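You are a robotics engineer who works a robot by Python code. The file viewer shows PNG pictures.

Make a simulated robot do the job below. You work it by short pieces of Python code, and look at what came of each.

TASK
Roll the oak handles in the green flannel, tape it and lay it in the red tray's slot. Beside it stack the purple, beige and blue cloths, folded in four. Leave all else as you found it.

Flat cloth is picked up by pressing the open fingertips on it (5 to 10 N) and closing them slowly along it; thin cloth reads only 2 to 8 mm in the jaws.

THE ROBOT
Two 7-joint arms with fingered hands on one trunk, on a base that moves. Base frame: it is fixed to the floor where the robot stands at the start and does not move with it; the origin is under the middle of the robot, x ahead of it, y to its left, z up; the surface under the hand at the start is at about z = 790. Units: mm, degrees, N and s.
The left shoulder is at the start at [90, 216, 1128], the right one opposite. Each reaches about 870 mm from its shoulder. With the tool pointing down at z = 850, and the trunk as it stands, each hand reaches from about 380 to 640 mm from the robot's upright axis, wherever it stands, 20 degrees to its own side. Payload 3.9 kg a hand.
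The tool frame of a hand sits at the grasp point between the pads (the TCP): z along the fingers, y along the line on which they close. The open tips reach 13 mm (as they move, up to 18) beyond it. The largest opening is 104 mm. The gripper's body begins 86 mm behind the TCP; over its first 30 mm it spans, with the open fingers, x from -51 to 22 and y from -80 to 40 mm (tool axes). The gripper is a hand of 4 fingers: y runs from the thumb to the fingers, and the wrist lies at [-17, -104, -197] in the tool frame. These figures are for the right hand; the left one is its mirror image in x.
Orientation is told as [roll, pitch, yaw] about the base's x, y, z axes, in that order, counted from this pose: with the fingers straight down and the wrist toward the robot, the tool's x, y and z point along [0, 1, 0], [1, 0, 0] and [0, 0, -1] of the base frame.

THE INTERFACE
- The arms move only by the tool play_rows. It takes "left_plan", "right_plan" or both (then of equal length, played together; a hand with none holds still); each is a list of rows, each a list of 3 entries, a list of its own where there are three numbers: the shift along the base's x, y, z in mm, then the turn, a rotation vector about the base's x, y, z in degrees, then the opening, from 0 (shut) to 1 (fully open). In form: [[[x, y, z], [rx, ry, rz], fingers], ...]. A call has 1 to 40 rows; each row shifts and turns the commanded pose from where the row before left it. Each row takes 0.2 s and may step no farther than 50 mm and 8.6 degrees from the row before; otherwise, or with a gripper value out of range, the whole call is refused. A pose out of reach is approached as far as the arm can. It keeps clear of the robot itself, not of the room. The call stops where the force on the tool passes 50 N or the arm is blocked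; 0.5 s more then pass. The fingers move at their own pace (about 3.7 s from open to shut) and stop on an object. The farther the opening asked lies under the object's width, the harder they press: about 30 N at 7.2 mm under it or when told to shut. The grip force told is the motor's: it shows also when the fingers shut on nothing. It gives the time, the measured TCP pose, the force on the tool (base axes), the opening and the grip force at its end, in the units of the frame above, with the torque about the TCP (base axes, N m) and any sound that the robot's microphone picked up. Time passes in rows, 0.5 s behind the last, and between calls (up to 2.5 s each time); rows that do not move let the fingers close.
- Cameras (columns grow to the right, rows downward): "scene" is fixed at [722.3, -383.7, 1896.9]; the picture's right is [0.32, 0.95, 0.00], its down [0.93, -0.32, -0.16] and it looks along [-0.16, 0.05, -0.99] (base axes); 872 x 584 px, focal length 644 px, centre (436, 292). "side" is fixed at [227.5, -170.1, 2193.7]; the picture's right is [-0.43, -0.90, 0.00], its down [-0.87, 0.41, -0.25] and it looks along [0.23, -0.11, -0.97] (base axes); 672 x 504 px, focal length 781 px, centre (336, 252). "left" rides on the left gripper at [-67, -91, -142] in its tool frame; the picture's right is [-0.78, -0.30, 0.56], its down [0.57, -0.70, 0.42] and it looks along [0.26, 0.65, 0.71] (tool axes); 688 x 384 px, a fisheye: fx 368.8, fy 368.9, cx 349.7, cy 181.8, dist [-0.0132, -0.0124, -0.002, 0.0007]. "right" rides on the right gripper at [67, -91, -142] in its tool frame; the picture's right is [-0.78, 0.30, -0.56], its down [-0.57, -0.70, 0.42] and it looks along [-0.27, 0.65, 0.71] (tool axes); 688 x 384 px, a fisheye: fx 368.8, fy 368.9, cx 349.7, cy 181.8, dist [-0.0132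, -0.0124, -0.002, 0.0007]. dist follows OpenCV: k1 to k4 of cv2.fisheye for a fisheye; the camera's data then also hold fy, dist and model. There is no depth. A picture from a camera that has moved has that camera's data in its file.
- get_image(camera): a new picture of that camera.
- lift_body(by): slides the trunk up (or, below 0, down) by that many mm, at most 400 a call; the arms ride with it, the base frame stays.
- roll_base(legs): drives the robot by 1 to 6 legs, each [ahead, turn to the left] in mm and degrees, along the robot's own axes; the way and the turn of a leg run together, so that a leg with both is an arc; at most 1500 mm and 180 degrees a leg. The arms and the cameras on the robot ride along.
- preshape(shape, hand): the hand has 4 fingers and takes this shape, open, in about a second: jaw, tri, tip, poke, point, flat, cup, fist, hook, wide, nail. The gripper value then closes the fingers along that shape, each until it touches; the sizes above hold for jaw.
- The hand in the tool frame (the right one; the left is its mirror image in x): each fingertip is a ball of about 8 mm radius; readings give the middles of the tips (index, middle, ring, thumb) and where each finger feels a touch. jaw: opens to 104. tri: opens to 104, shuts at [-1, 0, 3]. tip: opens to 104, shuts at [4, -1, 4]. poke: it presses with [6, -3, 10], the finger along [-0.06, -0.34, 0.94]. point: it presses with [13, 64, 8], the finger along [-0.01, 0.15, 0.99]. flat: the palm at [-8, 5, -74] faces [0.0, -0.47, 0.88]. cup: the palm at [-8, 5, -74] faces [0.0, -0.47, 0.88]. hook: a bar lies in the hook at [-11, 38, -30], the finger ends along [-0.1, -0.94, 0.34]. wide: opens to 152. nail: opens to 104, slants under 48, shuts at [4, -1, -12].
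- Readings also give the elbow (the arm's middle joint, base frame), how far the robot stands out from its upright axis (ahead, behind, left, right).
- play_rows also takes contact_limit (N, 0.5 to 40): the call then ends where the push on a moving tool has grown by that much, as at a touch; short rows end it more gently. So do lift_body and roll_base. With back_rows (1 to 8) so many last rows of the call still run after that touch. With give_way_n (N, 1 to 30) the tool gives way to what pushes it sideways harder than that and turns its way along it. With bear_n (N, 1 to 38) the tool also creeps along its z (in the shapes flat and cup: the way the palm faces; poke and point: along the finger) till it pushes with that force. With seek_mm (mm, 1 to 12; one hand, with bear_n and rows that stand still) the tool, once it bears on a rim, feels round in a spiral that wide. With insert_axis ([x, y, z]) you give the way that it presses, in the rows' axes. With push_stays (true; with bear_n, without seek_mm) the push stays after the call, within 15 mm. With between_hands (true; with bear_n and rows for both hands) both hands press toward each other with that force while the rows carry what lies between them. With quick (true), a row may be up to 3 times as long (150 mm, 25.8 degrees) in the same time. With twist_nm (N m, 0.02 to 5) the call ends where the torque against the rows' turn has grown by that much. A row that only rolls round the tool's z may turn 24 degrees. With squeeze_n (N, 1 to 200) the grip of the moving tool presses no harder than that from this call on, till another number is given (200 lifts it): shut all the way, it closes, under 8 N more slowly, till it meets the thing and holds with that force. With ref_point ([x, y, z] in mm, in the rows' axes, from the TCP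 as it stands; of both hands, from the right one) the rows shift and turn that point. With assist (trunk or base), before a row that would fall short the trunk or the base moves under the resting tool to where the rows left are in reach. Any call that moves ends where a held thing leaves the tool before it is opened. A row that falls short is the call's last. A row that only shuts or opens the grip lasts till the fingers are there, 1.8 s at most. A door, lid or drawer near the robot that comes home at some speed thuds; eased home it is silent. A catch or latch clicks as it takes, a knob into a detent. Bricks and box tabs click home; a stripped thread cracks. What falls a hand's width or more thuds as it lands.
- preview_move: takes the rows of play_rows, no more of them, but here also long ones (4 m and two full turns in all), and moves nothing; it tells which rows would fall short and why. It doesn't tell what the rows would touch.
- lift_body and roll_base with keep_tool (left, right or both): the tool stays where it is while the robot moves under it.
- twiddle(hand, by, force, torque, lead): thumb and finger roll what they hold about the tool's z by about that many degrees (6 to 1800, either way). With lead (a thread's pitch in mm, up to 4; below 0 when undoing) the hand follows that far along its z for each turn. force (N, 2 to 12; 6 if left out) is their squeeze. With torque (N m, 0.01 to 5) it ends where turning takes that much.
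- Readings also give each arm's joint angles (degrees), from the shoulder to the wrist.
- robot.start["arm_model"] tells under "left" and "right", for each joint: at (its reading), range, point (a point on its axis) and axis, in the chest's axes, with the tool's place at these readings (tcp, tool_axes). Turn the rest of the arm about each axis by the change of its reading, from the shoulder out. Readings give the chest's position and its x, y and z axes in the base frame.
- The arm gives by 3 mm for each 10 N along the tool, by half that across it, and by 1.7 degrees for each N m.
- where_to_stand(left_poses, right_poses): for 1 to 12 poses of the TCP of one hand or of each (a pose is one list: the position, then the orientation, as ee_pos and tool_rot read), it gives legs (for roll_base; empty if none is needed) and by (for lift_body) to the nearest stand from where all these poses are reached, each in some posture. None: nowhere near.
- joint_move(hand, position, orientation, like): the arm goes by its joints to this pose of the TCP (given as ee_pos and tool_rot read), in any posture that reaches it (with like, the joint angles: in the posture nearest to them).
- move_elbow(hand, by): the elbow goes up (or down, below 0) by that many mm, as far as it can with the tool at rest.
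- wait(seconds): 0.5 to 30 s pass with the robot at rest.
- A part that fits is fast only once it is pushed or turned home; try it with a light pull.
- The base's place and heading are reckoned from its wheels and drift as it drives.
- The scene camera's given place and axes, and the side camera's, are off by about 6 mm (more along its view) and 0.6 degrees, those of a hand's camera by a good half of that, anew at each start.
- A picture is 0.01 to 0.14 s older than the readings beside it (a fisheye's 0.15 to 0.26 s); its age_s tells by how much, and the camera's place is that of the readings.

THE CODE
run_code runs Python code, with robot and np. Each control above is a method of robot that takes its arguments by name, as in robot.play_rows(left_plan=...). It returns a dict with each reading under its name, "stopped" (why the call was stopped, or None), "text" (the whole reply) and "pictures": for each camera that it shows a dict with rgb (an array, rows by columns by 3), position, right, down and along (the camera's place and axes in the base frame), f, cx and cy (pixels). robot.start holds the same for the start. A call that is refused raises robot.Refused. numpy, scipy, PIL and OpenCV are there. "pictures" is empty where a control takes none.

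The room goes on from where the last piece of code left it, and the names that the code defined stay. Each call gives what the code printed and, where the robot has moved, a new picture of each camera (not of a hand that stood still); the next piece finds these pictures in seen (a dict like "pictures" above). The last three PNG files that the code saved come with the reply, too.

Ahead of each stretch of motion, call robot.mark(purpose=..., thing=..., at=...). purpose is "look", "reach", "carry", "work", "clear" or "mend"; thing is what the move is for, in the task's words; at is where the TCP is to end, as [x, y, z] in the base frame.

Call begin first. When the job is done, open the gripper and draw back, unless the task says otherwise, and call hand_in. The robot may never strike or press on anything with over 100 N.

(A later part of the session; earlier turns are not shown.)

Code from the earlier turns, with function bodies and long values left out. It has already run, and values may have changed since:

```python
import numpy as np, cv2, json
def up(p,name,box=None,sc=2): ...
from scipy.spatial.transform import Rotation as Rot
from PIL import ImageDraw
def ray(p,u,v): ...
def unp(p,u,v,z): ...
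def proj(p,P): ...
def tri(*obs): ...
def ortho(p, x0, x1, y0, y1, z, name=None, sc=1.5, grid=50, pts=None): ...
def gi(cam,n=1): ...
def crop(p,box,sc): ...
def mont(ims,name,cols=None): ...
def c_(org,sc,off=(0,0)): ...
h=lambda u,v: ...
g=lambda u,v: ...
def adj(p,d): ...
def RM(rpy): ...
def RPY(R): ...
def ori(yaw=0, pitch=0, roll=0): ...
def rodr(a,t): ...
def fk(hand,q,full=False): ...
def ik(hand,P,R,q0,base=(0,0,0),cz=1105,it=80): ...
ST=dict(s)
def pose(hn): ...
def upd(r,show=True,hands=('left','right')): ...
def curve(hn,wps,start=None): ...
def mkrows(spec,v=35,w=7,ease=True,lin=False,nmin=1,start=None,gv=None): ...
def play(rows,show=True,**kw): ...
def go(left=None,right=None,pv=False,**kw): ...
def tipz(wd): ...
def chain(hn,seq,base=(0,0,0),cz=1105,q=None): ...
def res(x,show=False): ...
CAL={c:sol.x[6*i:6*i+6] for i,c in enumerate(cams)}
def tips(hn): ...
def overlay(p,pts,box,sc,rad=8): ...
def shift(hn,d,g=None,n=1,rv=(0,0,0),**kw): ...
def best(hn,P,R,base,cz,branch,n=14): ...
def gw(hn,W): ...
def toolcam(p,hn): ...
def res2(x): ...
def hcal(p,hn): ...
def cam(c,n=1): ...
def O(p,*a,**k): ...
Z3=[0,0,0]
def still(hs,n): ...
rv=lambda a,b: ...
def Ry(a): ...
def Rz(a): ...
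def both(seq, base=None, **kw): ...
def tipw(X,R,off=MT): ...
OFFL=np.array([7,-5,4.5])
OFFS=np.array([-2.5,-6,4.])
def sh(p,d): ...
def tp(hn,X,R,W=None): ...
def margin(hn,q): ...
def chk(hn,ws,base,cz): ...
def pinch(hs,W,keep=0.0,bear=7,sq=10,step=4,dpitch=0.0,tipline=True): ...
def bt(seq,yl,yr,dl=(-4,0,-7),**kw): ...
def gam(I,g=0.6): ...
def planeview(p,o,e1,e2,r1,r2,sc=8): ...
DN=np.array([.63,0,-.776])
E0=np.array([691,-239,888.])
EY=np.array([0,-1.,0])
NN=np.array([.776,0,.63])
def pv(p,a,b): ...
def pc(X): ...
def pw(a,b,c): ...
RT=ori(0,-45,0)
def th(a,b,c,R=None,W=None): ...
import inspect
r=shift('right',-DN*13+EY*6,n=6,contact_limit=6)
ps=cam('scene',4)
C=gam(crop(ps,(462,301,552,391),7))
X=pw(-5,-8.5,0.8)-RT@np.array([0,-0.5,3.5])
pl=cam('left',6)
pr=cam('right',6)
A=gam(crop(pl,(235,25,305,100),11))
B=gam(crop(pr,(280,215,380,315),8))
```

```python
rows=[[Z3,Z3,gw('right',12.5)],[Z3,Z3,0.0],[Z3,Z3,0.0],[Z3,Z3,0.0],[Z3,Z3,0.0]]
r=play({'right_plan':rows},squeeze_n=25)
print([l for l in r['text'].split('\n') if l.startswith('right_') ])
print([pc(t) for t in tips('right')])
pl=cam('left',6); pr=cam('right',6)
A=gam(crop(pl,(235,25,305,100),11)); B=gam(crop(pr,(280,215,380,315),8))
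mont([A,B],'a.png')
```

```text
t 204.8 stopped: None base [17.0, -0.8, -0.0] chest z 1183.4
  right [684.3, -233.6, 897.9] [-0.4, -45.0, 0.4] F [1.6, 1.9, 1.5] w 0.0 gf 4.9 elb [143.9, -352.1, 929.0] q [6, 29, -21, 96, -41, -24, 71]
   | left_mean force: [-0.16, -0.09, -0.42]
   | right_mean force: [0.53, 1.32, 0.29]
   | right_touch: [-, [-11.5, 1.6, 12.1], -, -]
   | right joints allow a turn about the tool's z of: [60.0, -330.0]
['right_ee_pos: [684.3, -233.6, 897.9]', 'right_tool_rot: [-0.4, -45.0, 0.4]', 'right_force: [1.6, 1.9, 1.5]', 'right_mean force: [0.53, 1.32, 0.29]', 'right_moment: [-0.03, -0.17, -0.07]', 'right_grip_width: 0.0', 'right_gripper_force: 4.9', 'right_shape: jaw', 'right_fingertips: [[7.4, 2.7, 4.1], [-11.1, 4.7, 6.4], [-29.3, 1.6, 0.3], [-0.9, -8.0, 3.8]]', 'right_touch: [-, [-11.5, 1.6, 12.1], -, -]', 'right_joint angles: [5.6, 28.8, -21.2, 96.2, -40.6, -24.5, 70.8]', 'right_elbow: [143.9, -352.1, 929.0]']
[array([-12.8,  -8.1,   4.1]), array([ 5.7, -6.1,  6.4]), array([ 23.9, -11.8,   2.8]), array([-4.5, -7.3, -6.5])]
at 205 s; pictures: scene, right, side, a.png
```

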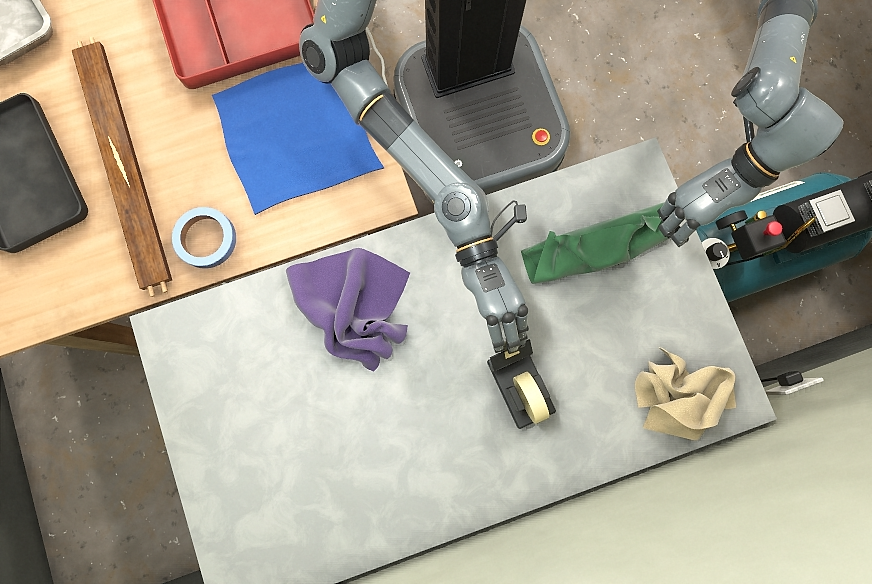

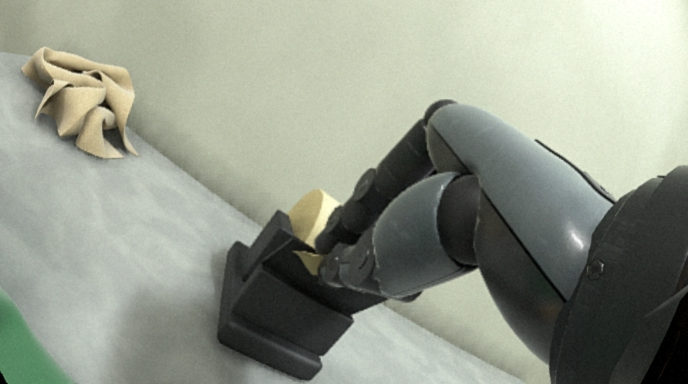

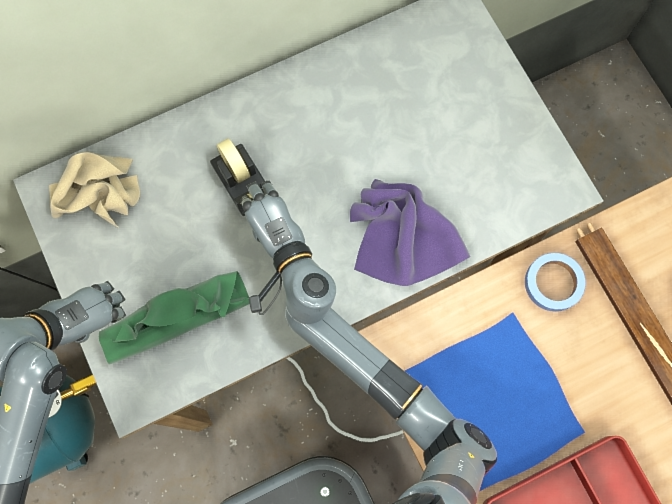

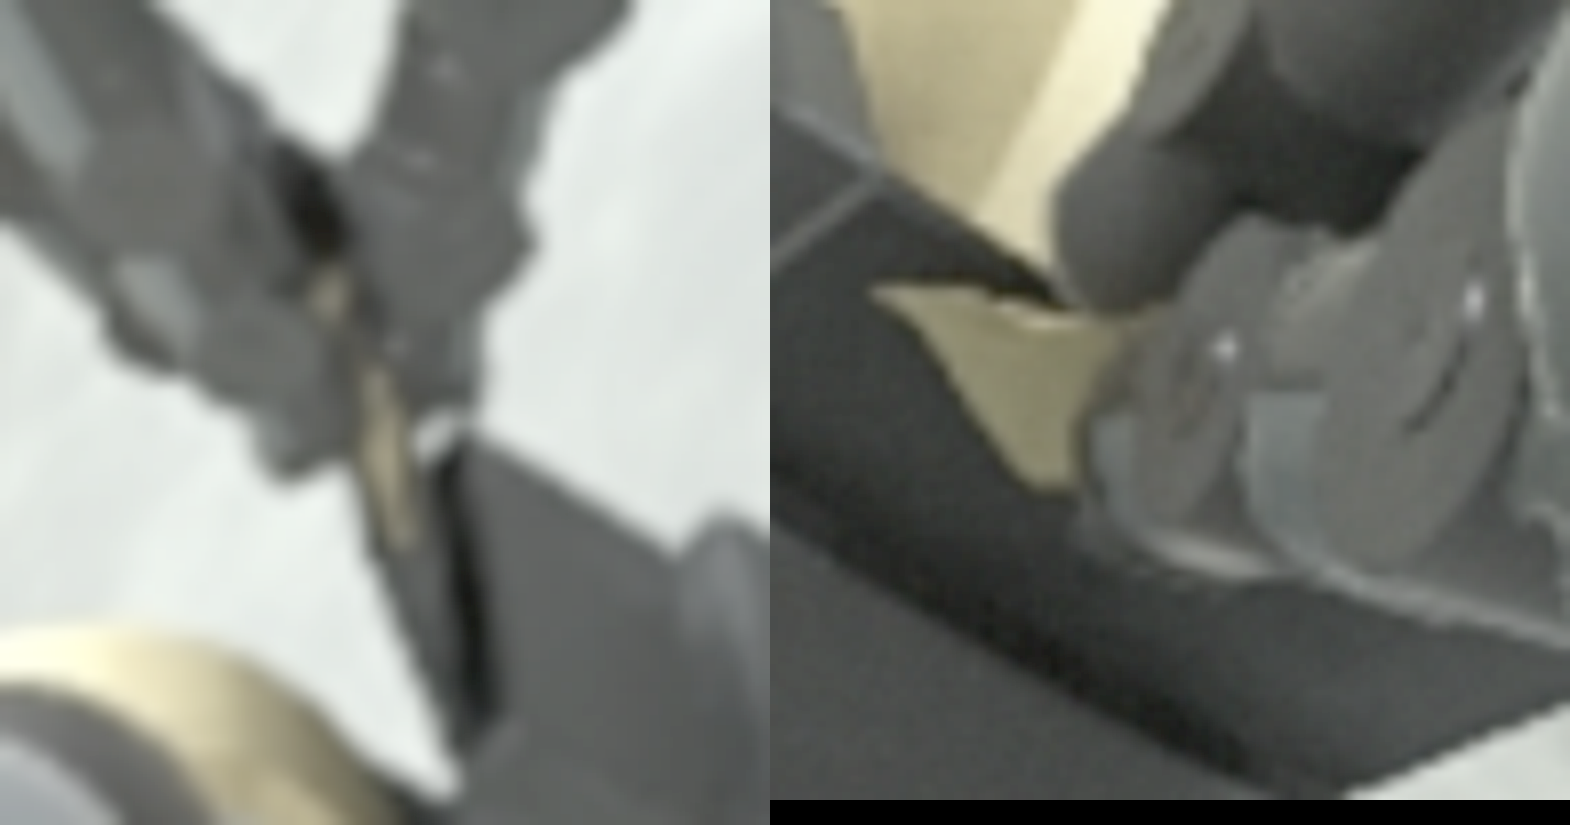

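```python
F0=np.array([-0.1,0.7,-0.9])
ims=[]
for i in range(2):
    r=shift('right',-DN*3,n=2,show=False,contact_limit=6)
    F=np.array(ST['right_force'])-F0
    print(i,r['stopped'],pc(pose('right')[0]),np.round([F@EY,F@DN,F@NN],1),ST['right_gripper_force'],[l for l in r['text'].split('\n') if 'touch' in l or 'right_fingertips' in l])
    pl=cam('left',6); pr=cam('right',6); ps=cam('scene',3)
    ims+=[gam(crop(pl,(235,25,305,100),7)),gam(crop(pr,(270,215,380,315),5)),gam(crop(ps,(470,325,570,440),4.5))]
mont(ims,'a.png',3)
```

```text
0 None [ -5.1 -12.3   1.7] [-0.8  3.9  4. ] 17.2 ['right_fingertips: [[7.4, 2.7, 4.1], [-11.1, 5.4, 6.9], [-29.3, 1.6, 0.3], [-1.7, -7.9, 4.5]]']
1 None [ -5.3 -12.4   0.8] [-1.4  7.8  3.9] 24.8 ['right_fingertips: [[6.5, 0.4, 3.2], [-11.1, 5.4, 6.9], [-29.3, 1.6, 0.3], [-3.0, -6.2, 4.2]]']
at 208 s; pictures: scene, side, a.png
```

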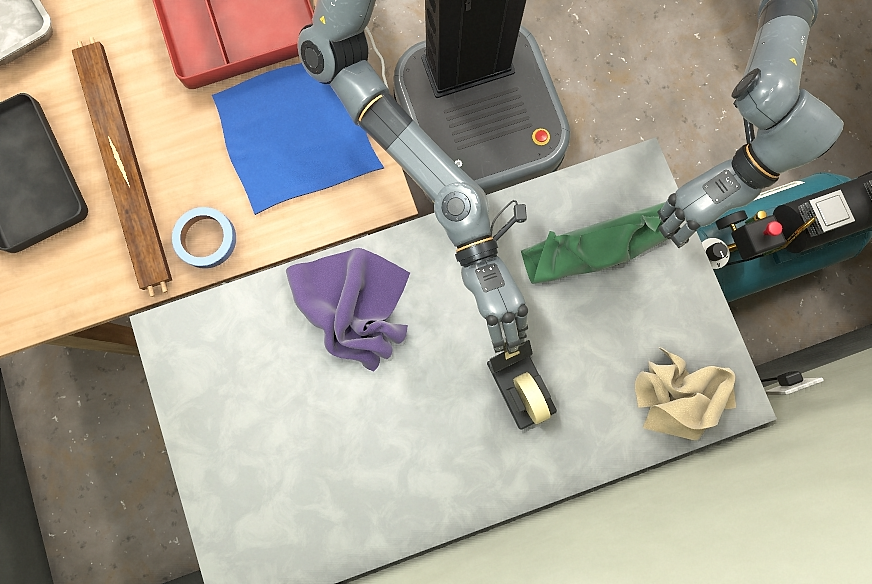

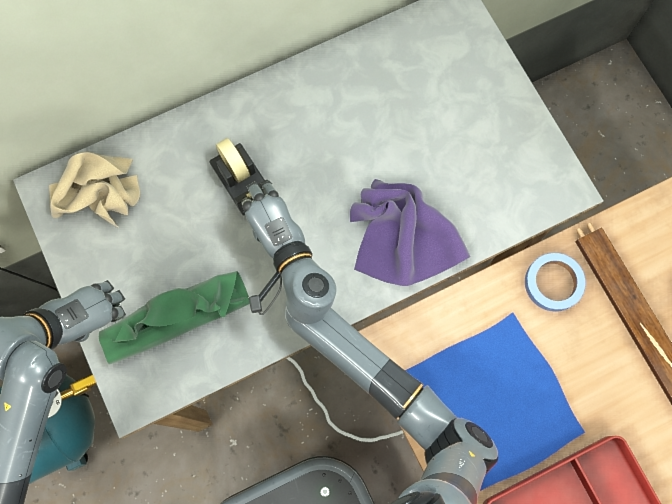

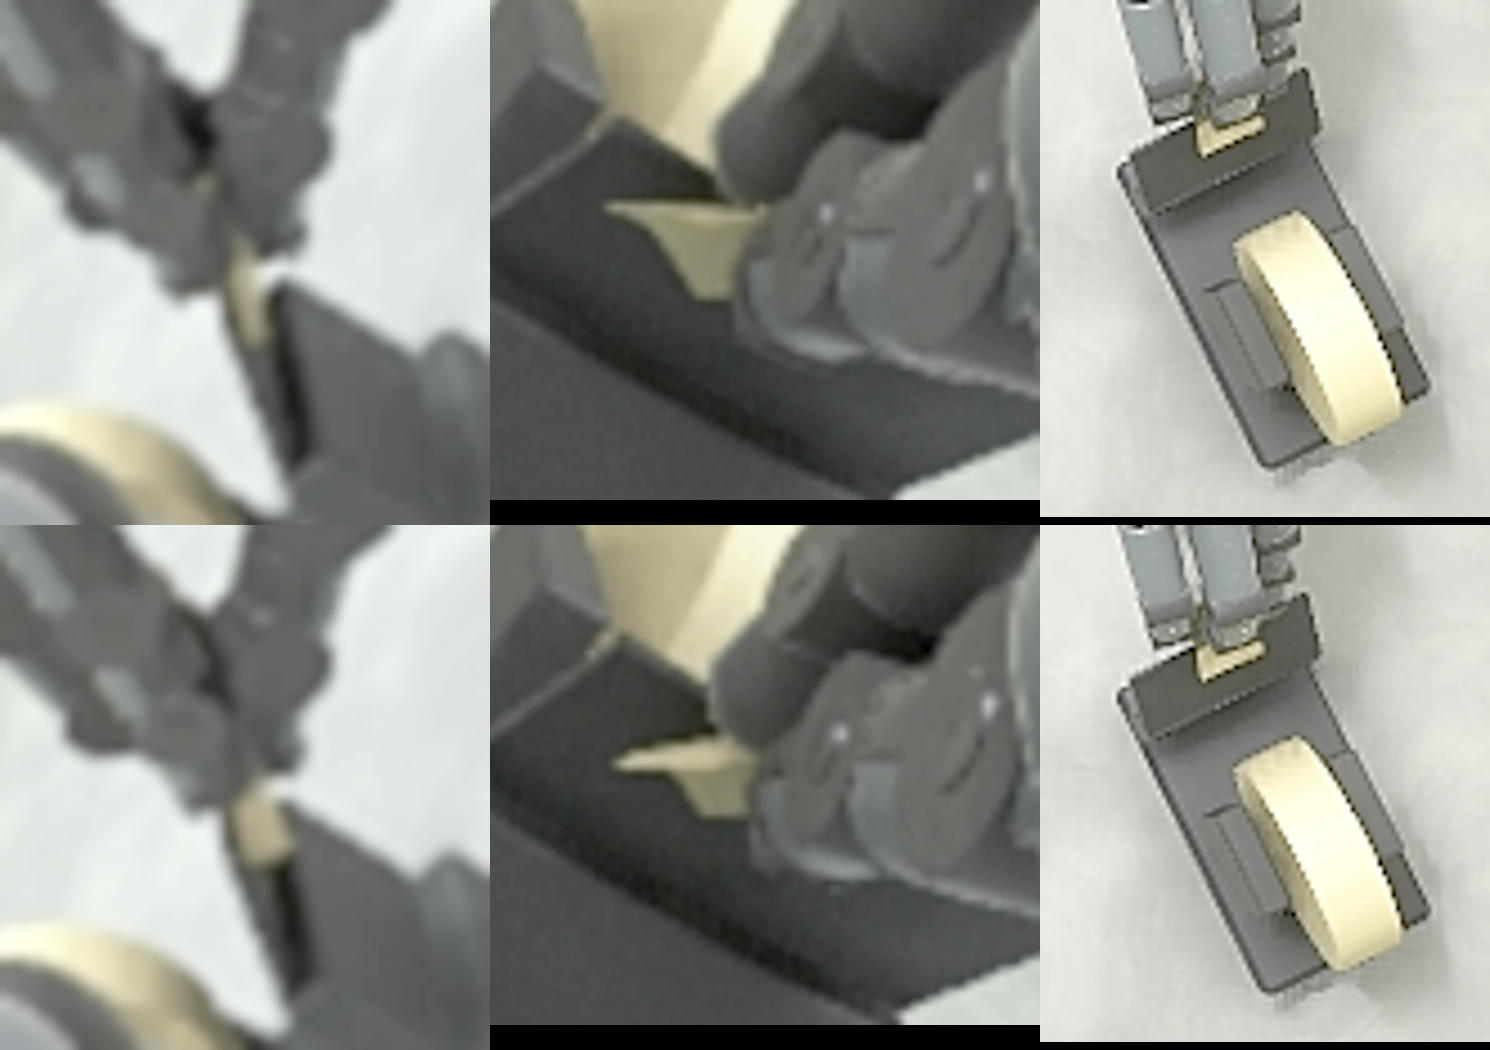

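```python
pl=cam('left',12); pr=cam('right',12); ps=cam('scene',8); pd=cam('side',8)
mont([gam(crop(pl,(250,45,290,90),18)),gam(crop(pr,(285,240,345,290),16)),gam(crop(ps,(490,335,535,375),16)),gam(crop(pd,(230,175,275,215),16))],'a.png',2)
print(ST['right_force'],ST['right_moment'])
```

```text
[7.8, 2.1, -4.5] [-0.05, -0.16, -0.03]
at 208 s; pictures: a.png
```

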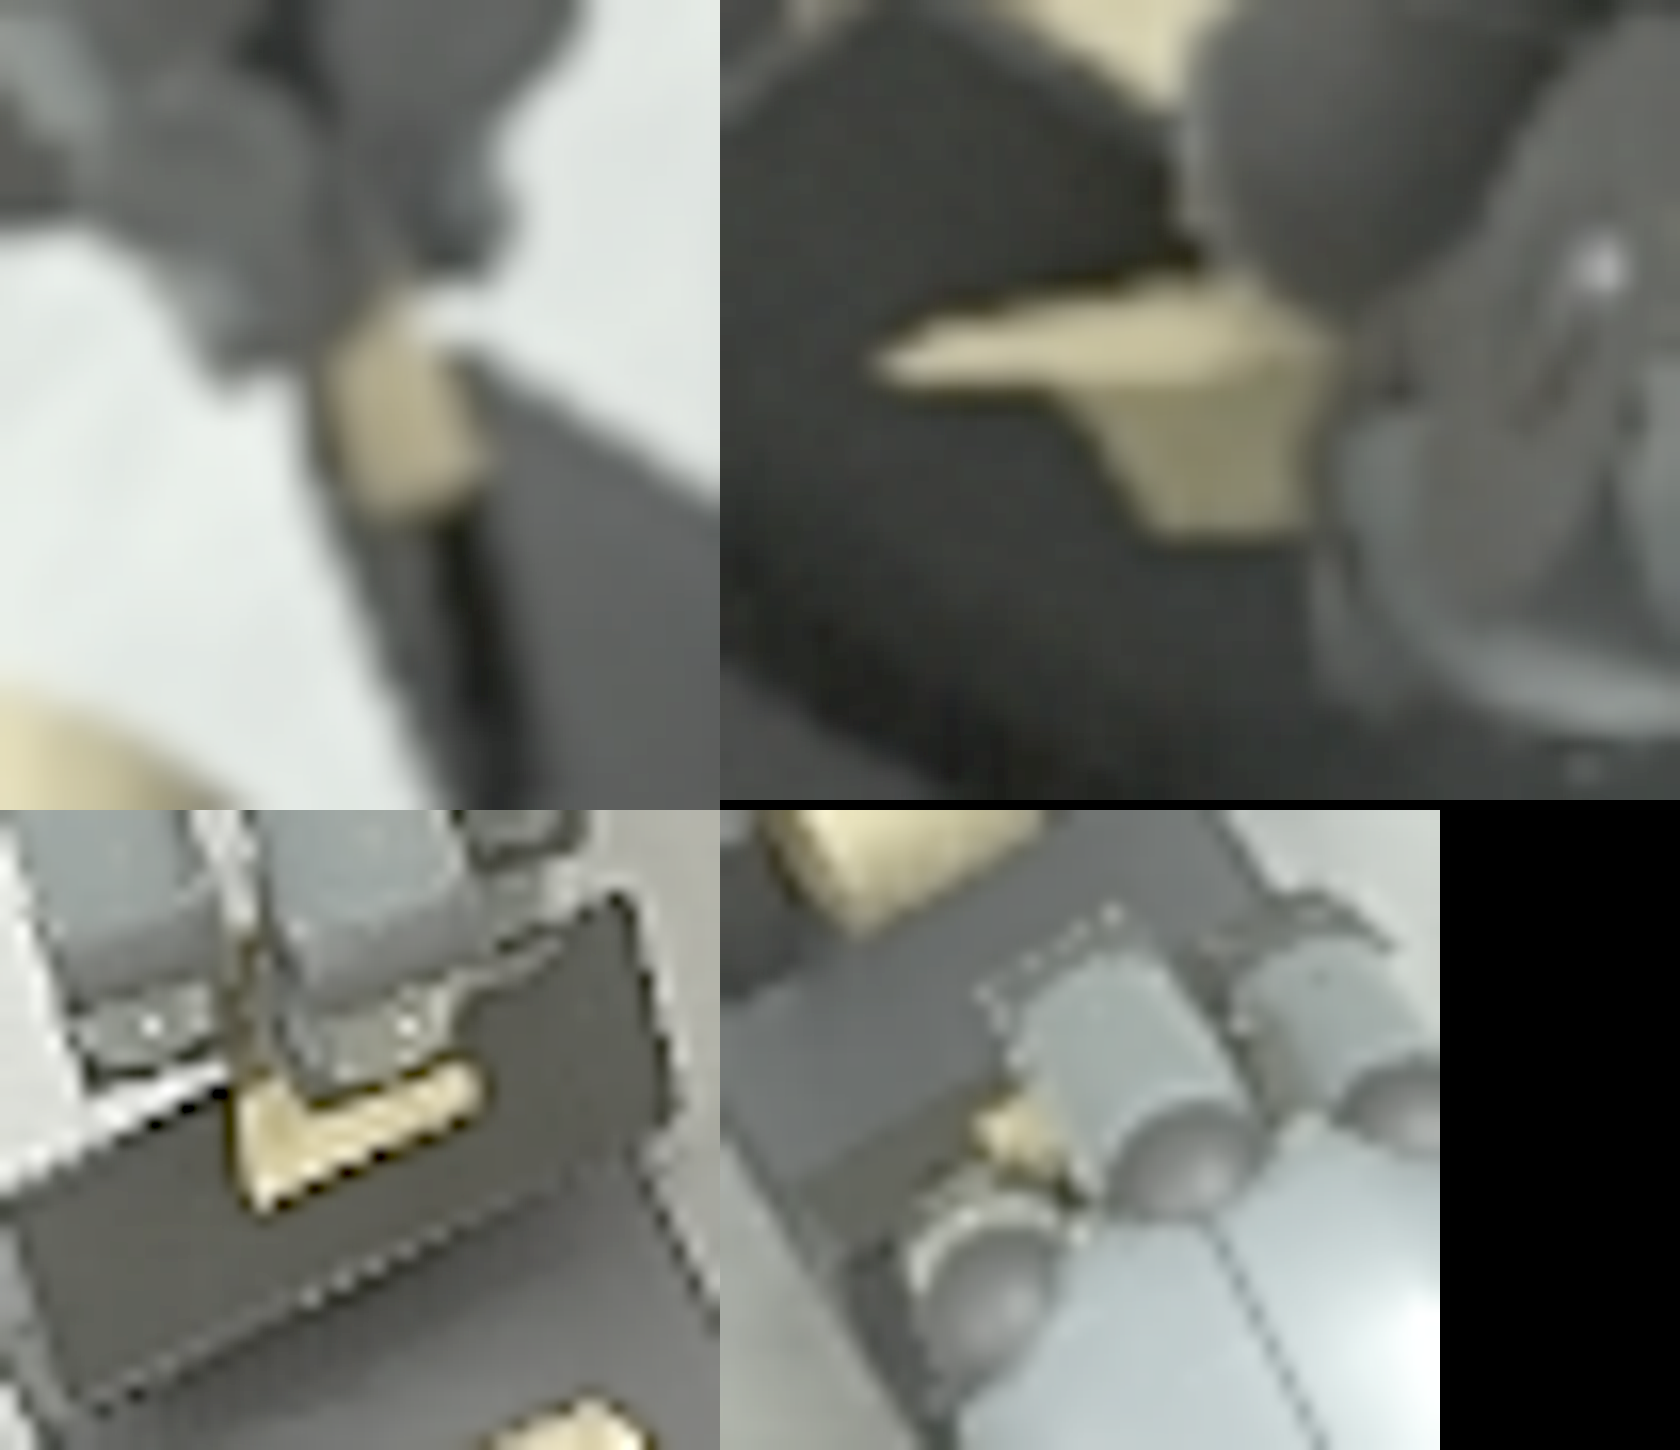

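```python
P,R=pose('right')
ref=R@np.array([0,-1,4.])
rv=np.array([0,1.,0])*26   # +pitch: toward vertical
print(np.round(ori(0,-19,0)[:,2],2), np.round(RM(rv)@R[:,2],2) if 'RM' in globals() else '')
```

```text
[ 0.33  0.   -0.95] [0.31 0.7  0.64]
at 208 s; pictures: none, as the robot has not moved
```

```python
print(np.round(Rot.from_rotvec(rv,degrees=True).as_matrix()@R[:,2],2))
r=shift('right',DN*3-NN*1.5,n=6,rv=rv,ref_point=ref.tolist(),contact_limit=12)
F=np.array(ST['right_force'])-F0
print(np.round([F@EY,F@DN,F@NN],1),[pc(t) for t in tips('right')])
pl=cam('left',10); pr=cam('right',10); ps=cam('scene',6); pd=cam('side',6)
u=proj(pr,E0)
mont([gam(crop(pl,(240,35,300,95),12)),gam(crop(pr,(int(u[0])-70,int(u[1])-50,int(u[0])+40,int(u[1])+40),8)),gam(crop(ps,(470,325,570,440),6)),gam(crop(pd,(220,165,285,225),11))],'a.png',2)
```

```text
[ 0.32 -0.   -0.95]
t 209.5 stopped: None base [16.9, -0.8, -0.0] chest z 1183.5
  right [683.3, -233.1, 901.2] [-0.1, -19.2, 0.4] F [1.1, 2.1, 2.8] w 0.0 gf 4.7 elb [215.9, -414.9, 1005.2] q [22, 47, -34, 105, 10, -54, 52]
   | right_touch: [[6.6, -0.5, 10.2], [-12.2, 3.2, 11.9], -, -]
   | right joints allow a turn about the tool's z of: [170.0, -220.0]
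[-1.4 -2.1  3.3] [array([-13.5, -11.9,   2.3]), array([ 4.6, -5.8,  6.7]), array([ 23.4, -14.2,   3.9]), array([ -1.9, -14. ,  -3.8])]
at 209 s; pictures: scene, right, side, a.png
```

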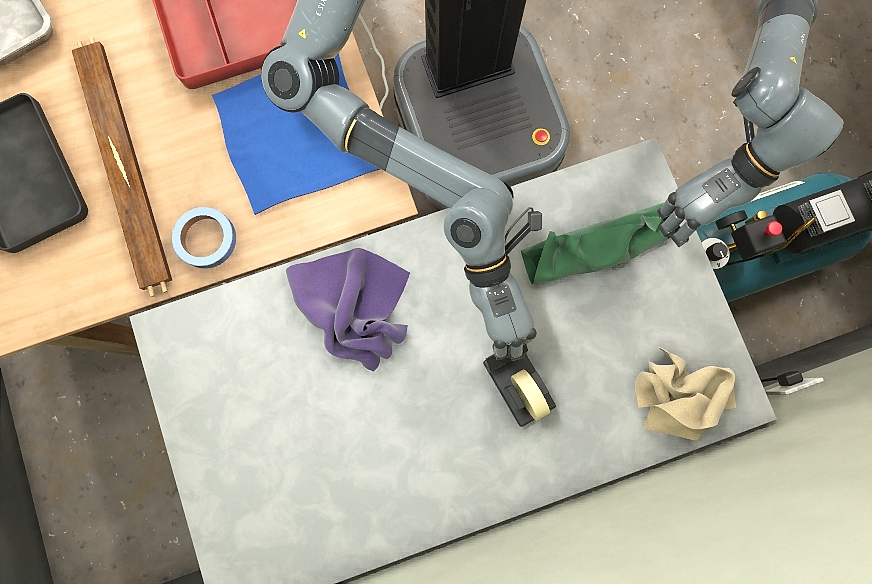

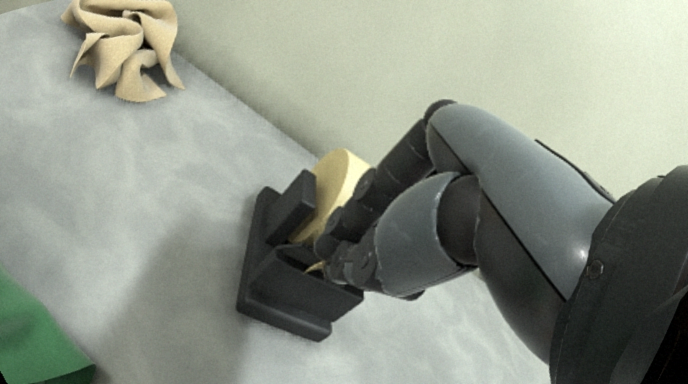

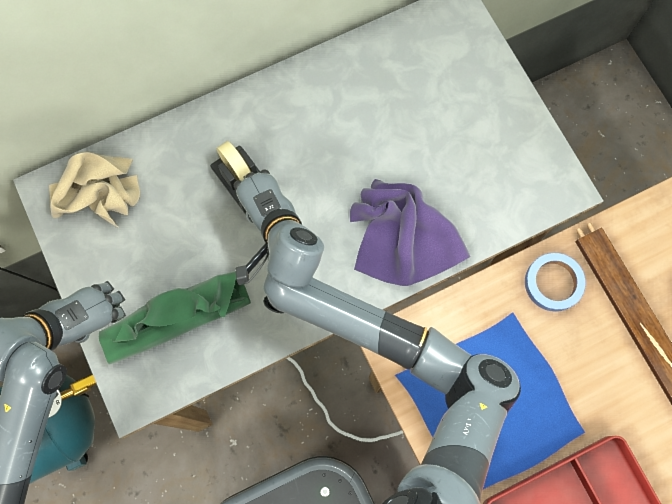

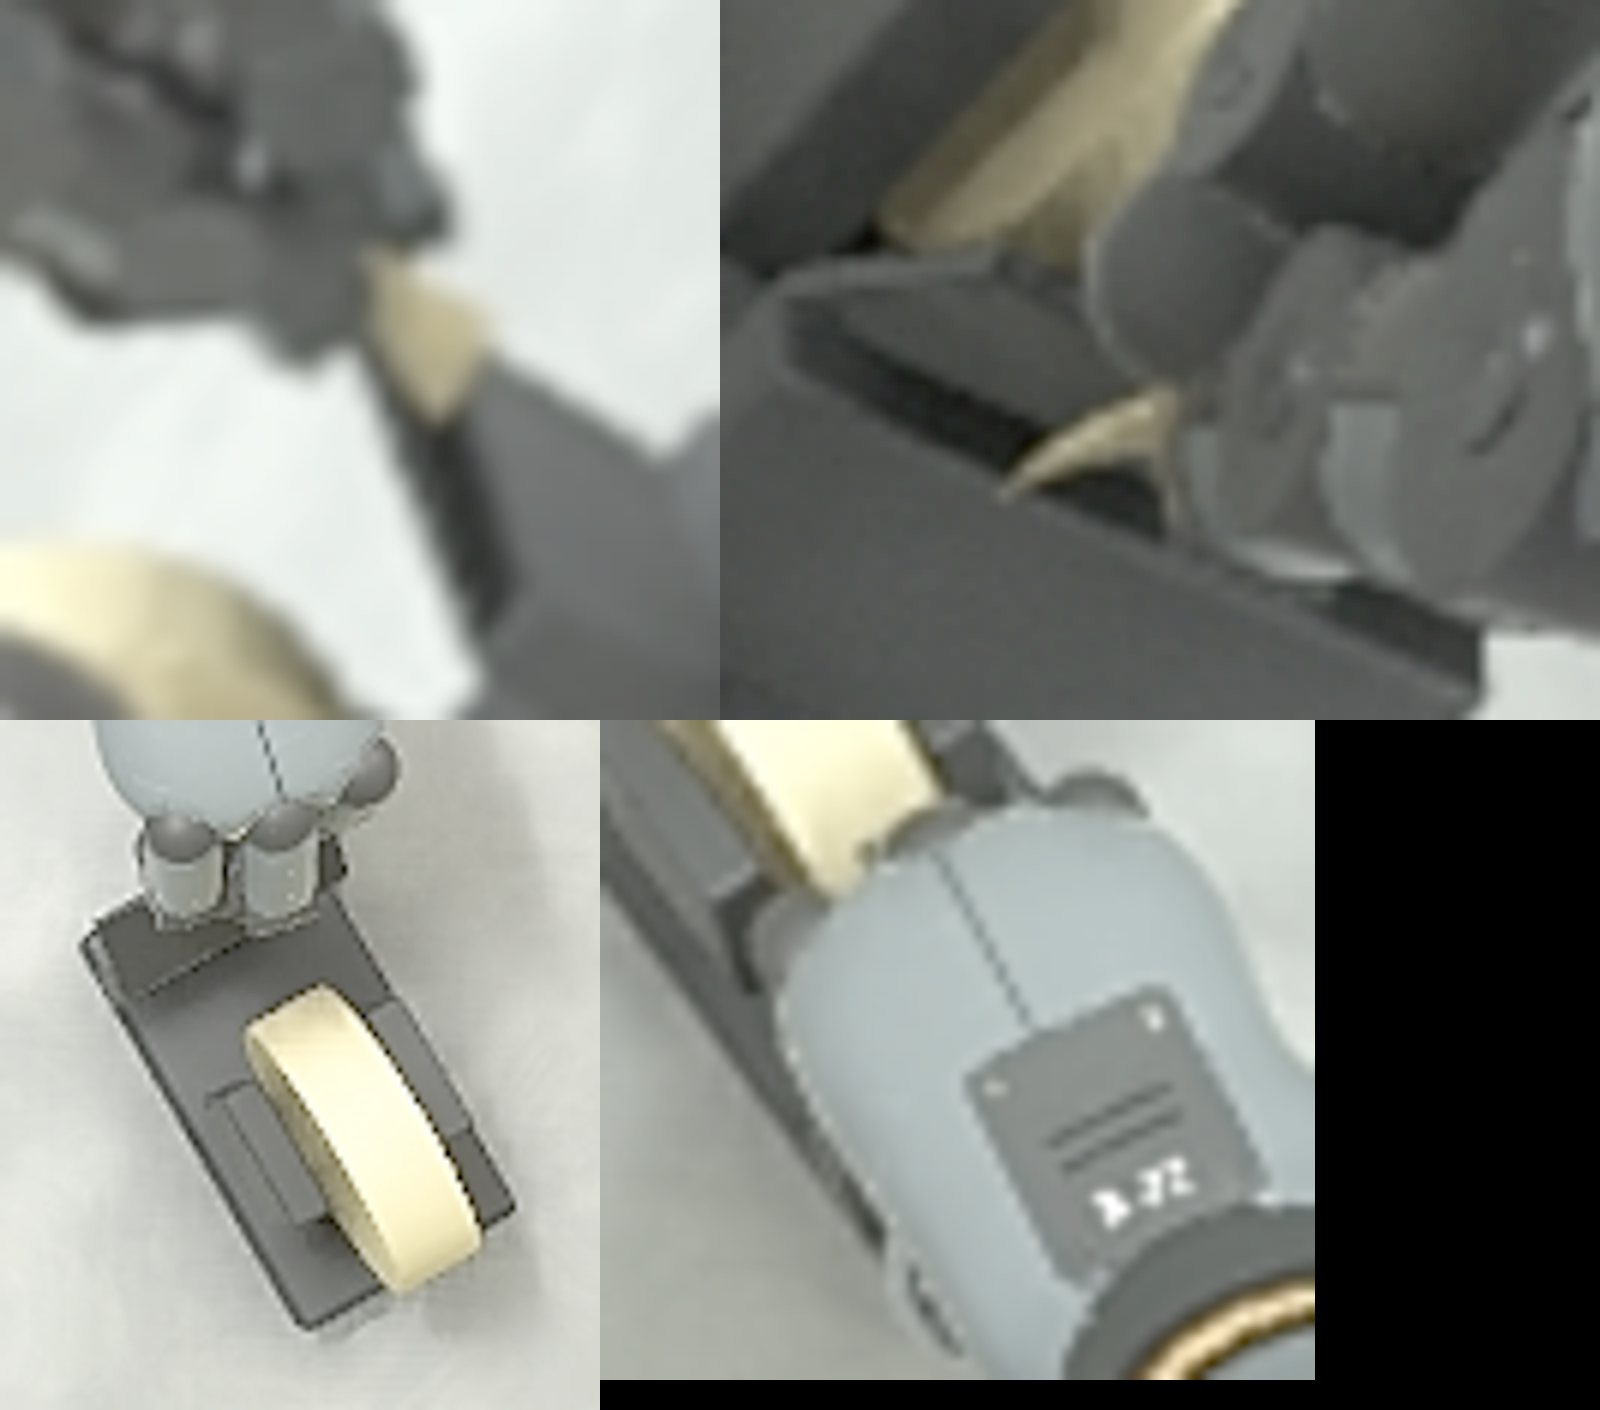

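```python
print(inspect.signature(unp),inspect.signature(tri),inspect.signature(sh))
S=sh(ps,OFFS)
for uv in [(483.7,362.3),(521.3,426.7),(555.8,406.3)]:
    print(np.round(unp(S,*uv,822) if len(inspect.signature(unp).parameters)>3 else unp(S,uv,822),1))
p0=robot.start['pictures']['scene']; S0=sh(adj(p0,CAL['scene']),OFFS)
mont([O(S0,660,840,-320,-160,822,sc=4,grid=20),O(S,660,840,-320,-160,822,sc=4,grid=20)],'a.png')
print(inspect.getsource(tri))
```

```text
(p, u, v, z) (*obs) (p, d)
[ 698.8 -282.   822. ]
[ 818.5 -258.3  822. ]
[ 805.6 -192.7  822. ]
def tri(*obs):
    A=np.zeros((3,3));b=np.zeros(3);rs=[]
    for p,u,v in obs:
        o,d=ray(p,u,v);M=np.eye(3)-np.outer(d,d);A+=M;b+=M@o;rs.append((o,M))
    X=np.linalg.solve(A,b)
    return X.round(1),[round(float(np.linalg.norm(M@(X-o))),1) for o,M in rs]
at 209 s; pictures: a.png
```

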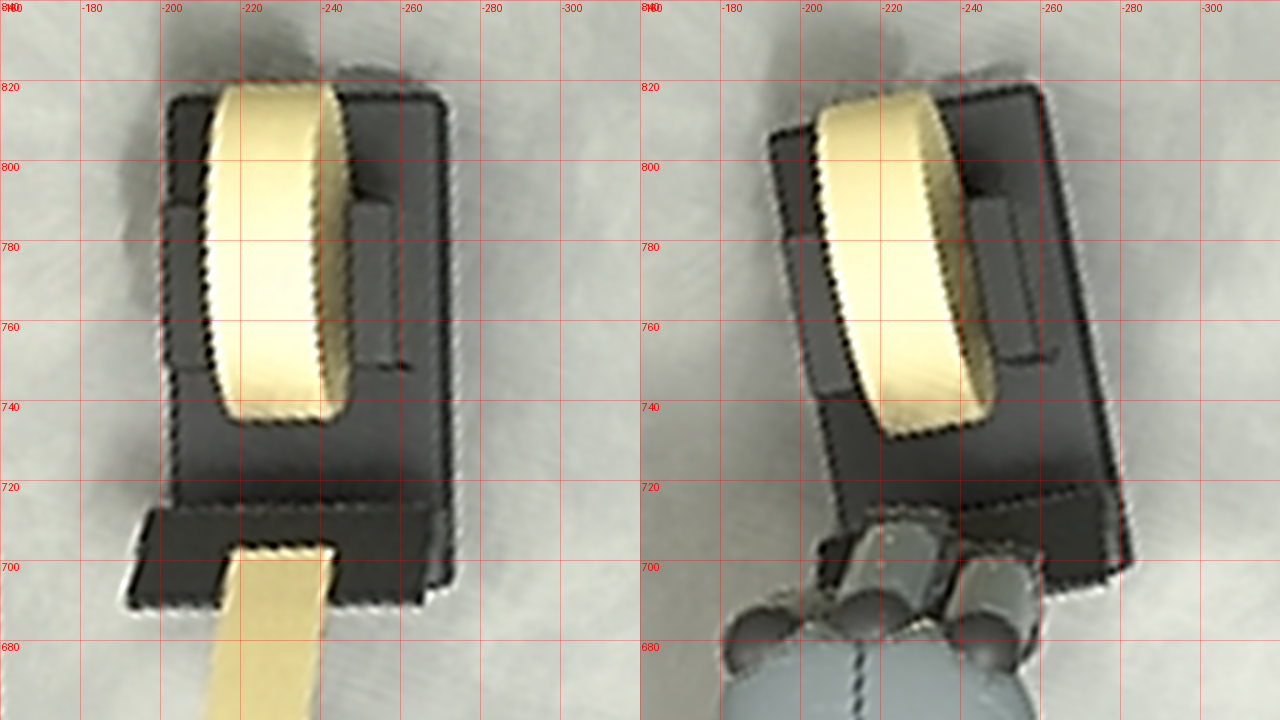

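```python
E00,EY0,DN0,NN0=E0.copy(),EY.copy(),DN.copy(),NN.copy()
def setplate(d,yaw):
    global E0,EY,DN,NN
    Q=Rot.from_euler('z',yaw,degrees=True).as_matrix()
    E0=E00+np.array(d,float);EY=Q@EY0;DN=Q@DN0;NN=Q@NN0
ox,oy=int(u[0])-70,int(u[1])-50
setplate([-1,-10,0],10)
PL=sh(pl,OFFL)
for nm,a,b in [('left corner',(283,495),(490,330)),('right corner',(458,545),(440,425))]:
    X,e=tri((pr,ox+a[0]/8,oy+a[1]/8),(PL,240+b[0]/12,35+b[1]/12)); print(nm,X,e,pc(X))
print([pc(t) for t in tips('right')])
def drawplate(p,box,sc):
    I=gam(crop(p,box,sc));d=ImageDraw.Draw(I)
    for c,col in((-1.2,(255,0,0)),(2,(0,255,0))):
        pts=[proj(p,pw(a,b,c)) for a,b in[(-35,-2),(35,-2),(35,35),(-35,35),(-35,-2)]]
        d.line([((q[0]-box[0])*sc,(q[1]-box[1])*sc) for q in pts],fill=col)
    return I
mont([drawplate(PL,(240,35,310,115),10),drawplate(pr,(ox,oy,ox+110,oy+90),8)],'a.png')
```

```text
left corner [ 685.9 -227.9  872. ] [0.3, 0.3] [-21.5  12.2 -10.4]
right corner [ 709.8 -251.2  856.1] [2.2, 2.2] [ 5.6 36.8 -5.3]
[array([-24. ,  -8.7,   6.3]), array([-4.8, -4.6,  8.2]), array([ 12.3, -15. ,   2.9]), array([-13.6, -12. ,  -1.3])]
at 209 s; pictures: a.png
```

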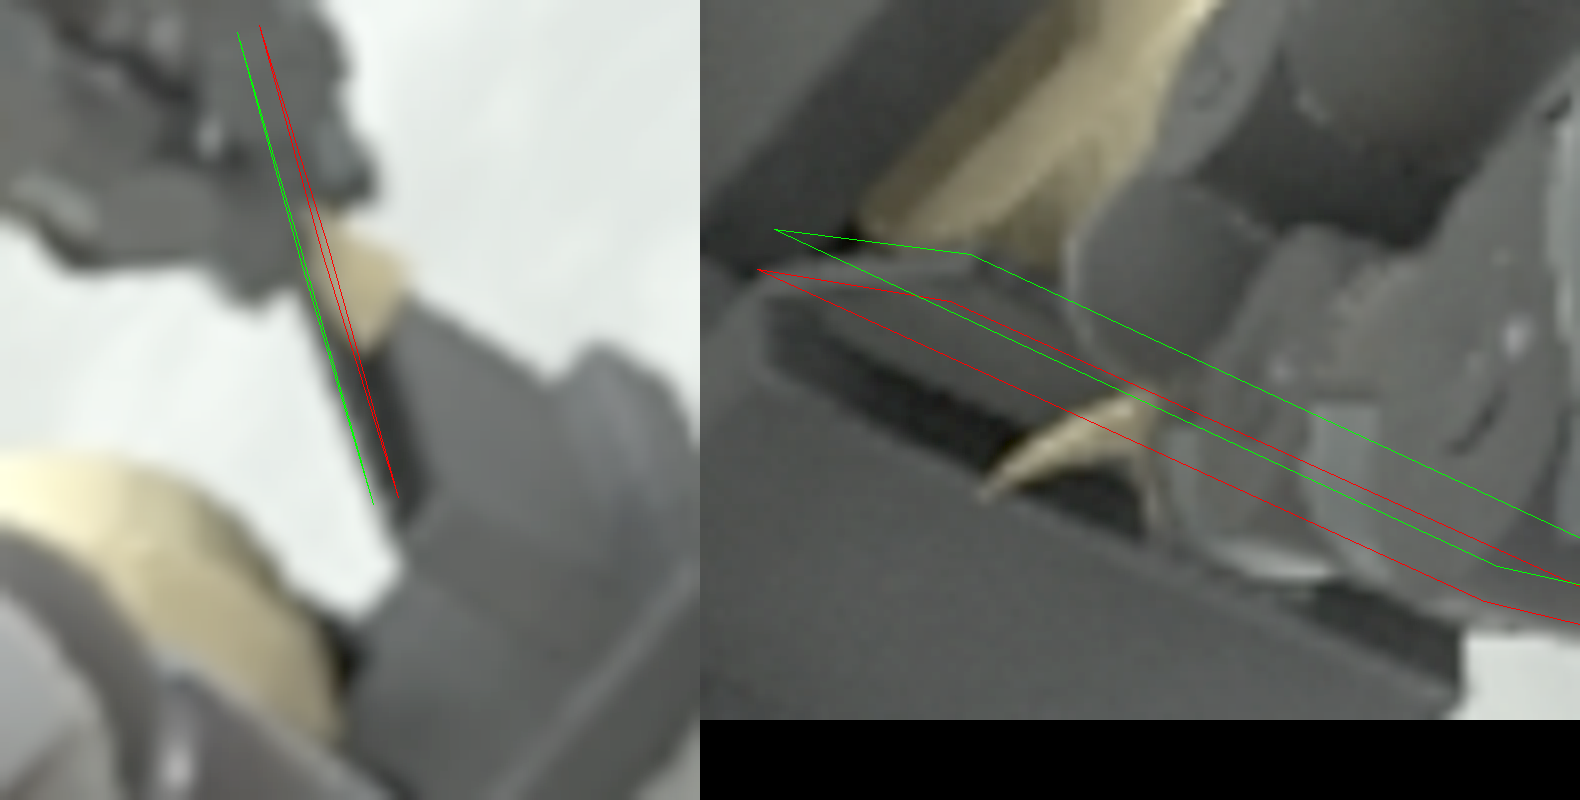

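```python
rows=[[Z3,Z3,gw('right',14)],[(-DN*3-NN*2).tolist(),Z3,gw('right',26)],[(-DN*3-NN*2).tolist(),Z3,gw('right',26)],[Z3,Z3,gw('right',26)]]
r=play({'right_plan':rows})
print([pc(t) for t in tips('right')])
pl=cam('left',10); pr=cam('right',10); ps=cam('scene',6); pd=cam('side',6)
u=proj(pr,E0)
mont([gam(crop(pl,(230,20,310,100),9)),gam(crop(pr,(int(u[0])-70,int(u[1])-50,int(u[0])+50,int(u[1])+40),8)),gam(crop(ps,(470,325,570,440),6)),gam(crop(pd,(220,165,285,225),11))],'a.png',2)
```

```text
t 211.1 stopped: None base [16.9, -0.8, -0.1] chest z 1183.2
  right [675.8, -234.8, 901.7] [-0.1, -18.9, 0.2] F [0.0, 0.4, -0.4] w 23.9 gf 0.1 elb [211.0, -418.1, 1005.1] q [21, 48, -33, 106, 10, -54, 53]
   | right joints allow a turn about the tool's z of: [170.0, -220.0]
[array([-21.8,  -6.3,  18.6]), array([-2.1, -8.9, 16. ]), array([ 17.9, -14.3,  15.7]), array([-20.1, -22.7, -21.8])]
at 211 s; pictures: scene, right, side, a.png
```

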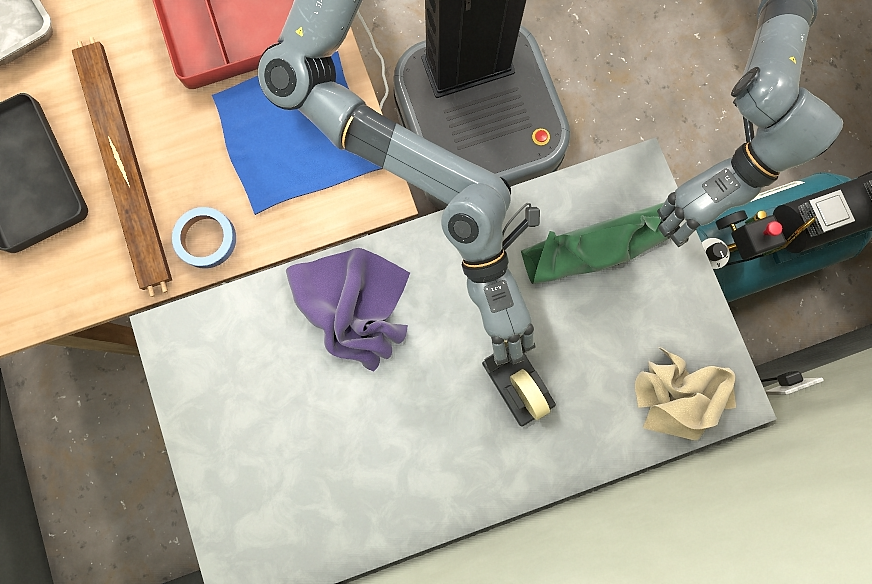

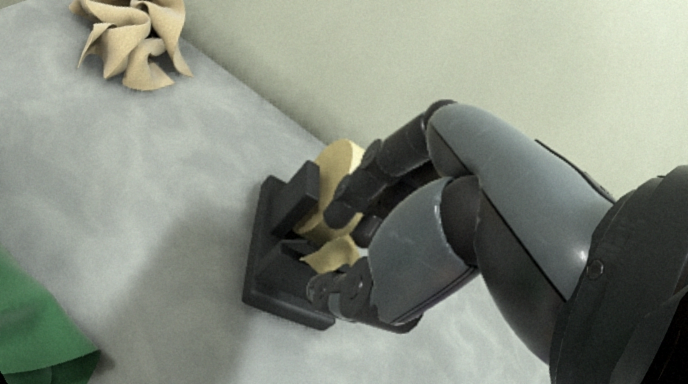

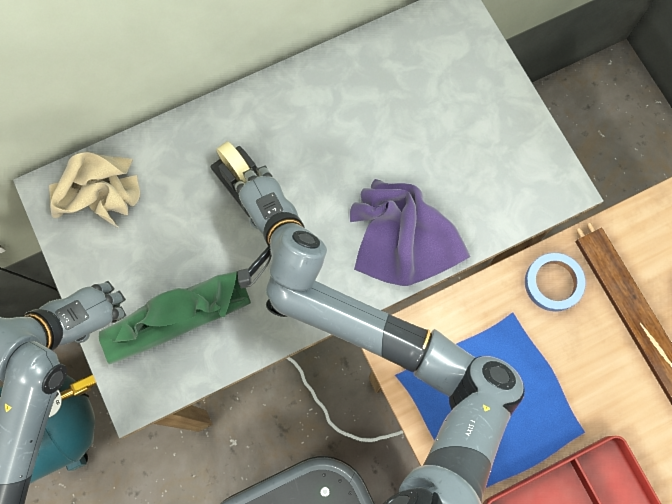

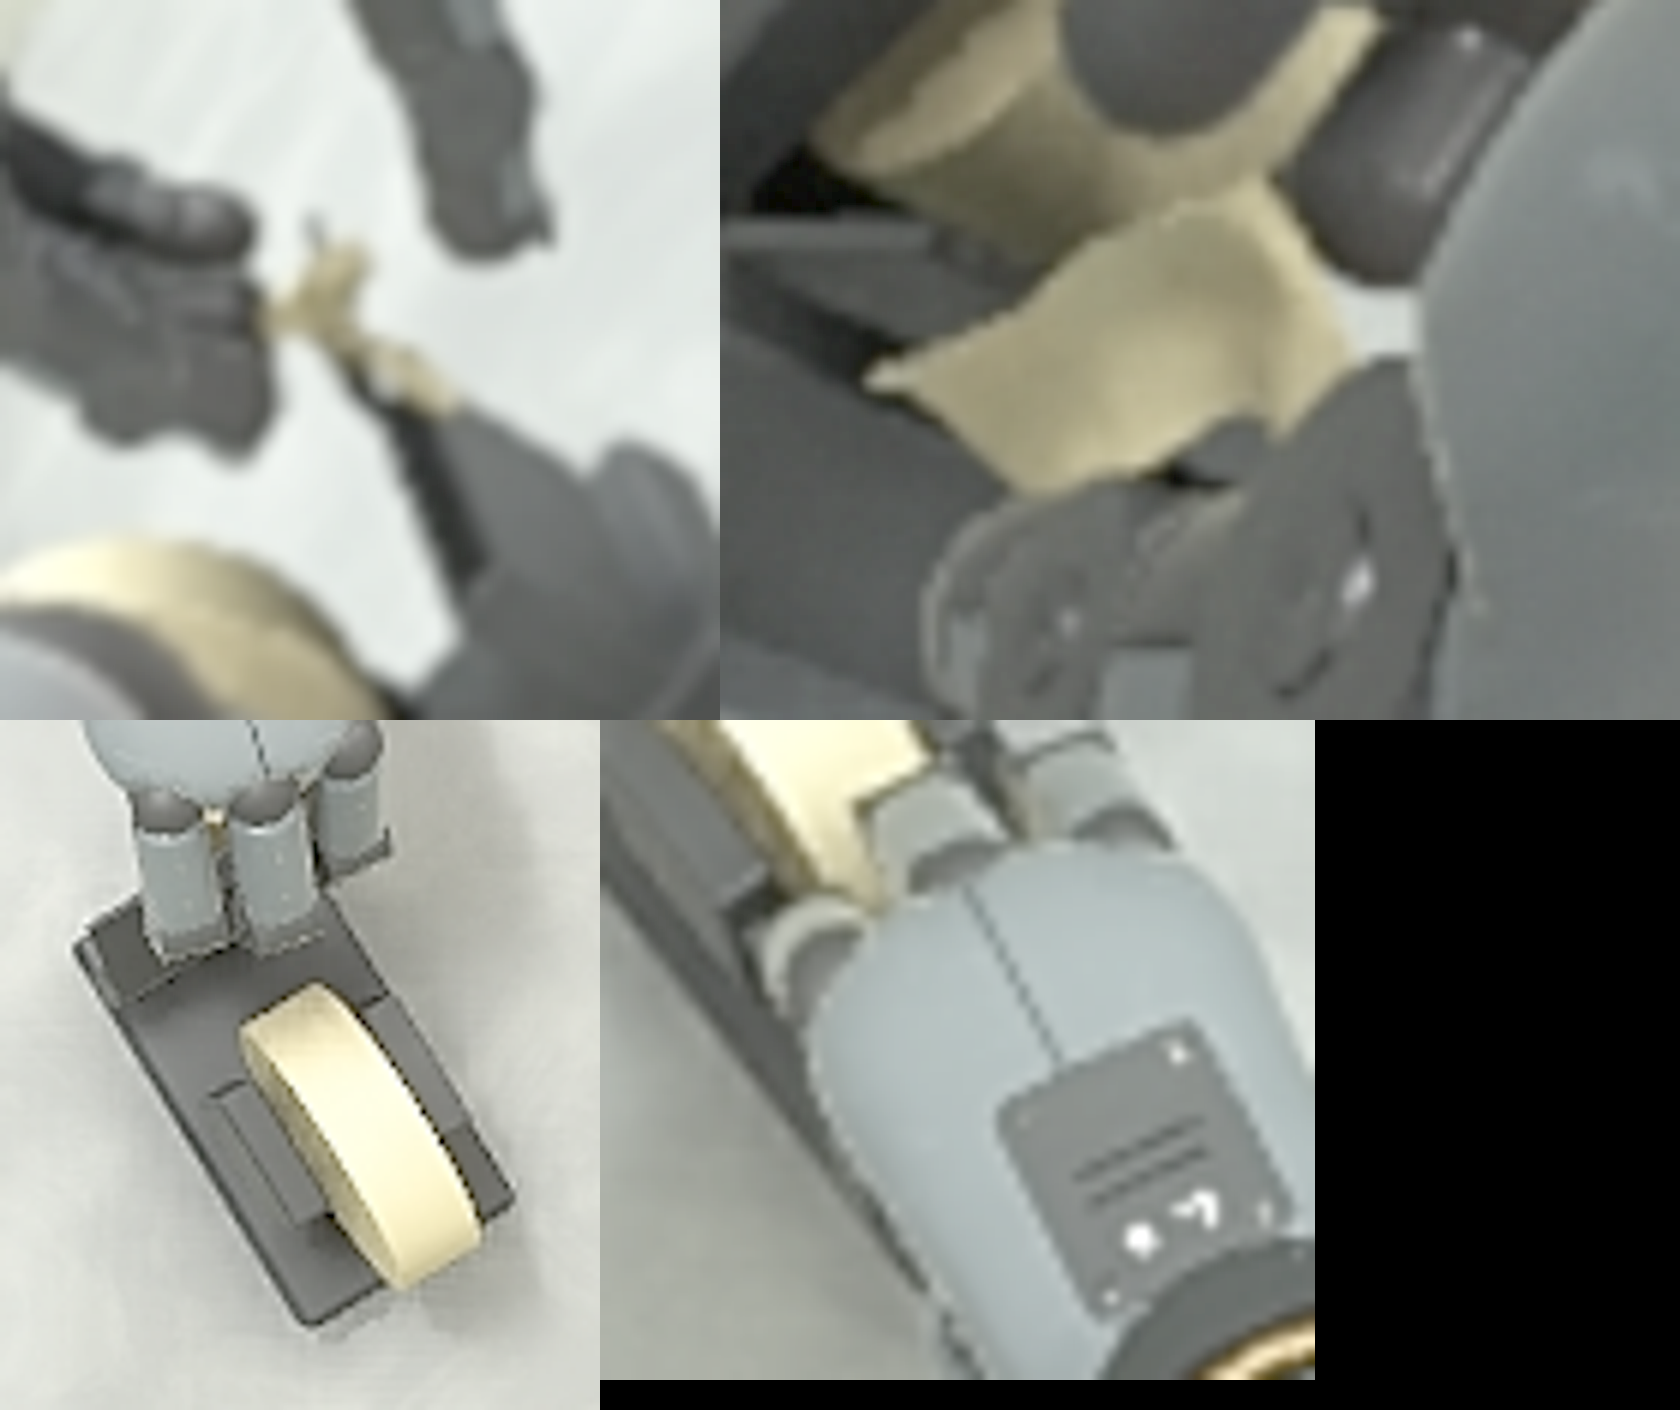

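```python
RT=ori(10,-45,0); WT=16
robot.mark(purpose='mend',thing='tape strip folded at the dispenser',at=np.round(th(-4,-32,-8)[0]).tolist())
go(right=[th(-4,-32,-8)],v=12,w=6)
print([pc(t) for t in tips('right')])
pl=cam('left',10); pr=cam('right',10); ps=cam('scene',6); pd=cam('side',6)
u=proj(pr,E0)
mont([gam(crop(pl,(230,20,310,100),9)),gam(crop(pr,(int(u[0])-60,int(u[1])-45,int(u[0])+60,int(u[1])+45),8)),gam(crop(ps,(480,330,540,390),11)),gam(crop(pd,(220,165,285,225),11))],'a.png',2)
```

```text
t 212.9 stopped: None base [16.9, -0.8, -0.0] chest z 1183.0
  right [673.0, -248.5, 920.8] [0.0, -44.9, 10.2] F [-0.2, 0.7, -1.2] w 16.6 gf 0.1 elb [134.1, -392.8, 951.9] q [4, 38, -20, 102, -18, -17, 56]
   | right joints allow a turn about the tool's z of: [60.0, -310.0]
[array([-11.4, -34. ,  23.3]), array([  7.2, -33.9,  24.5]), array([ 27.7, -37.3,  23.7]), array([ -3.5, -32.1,  -7.6])]
at 213 s; pictures: scene, right, side, a.png
```

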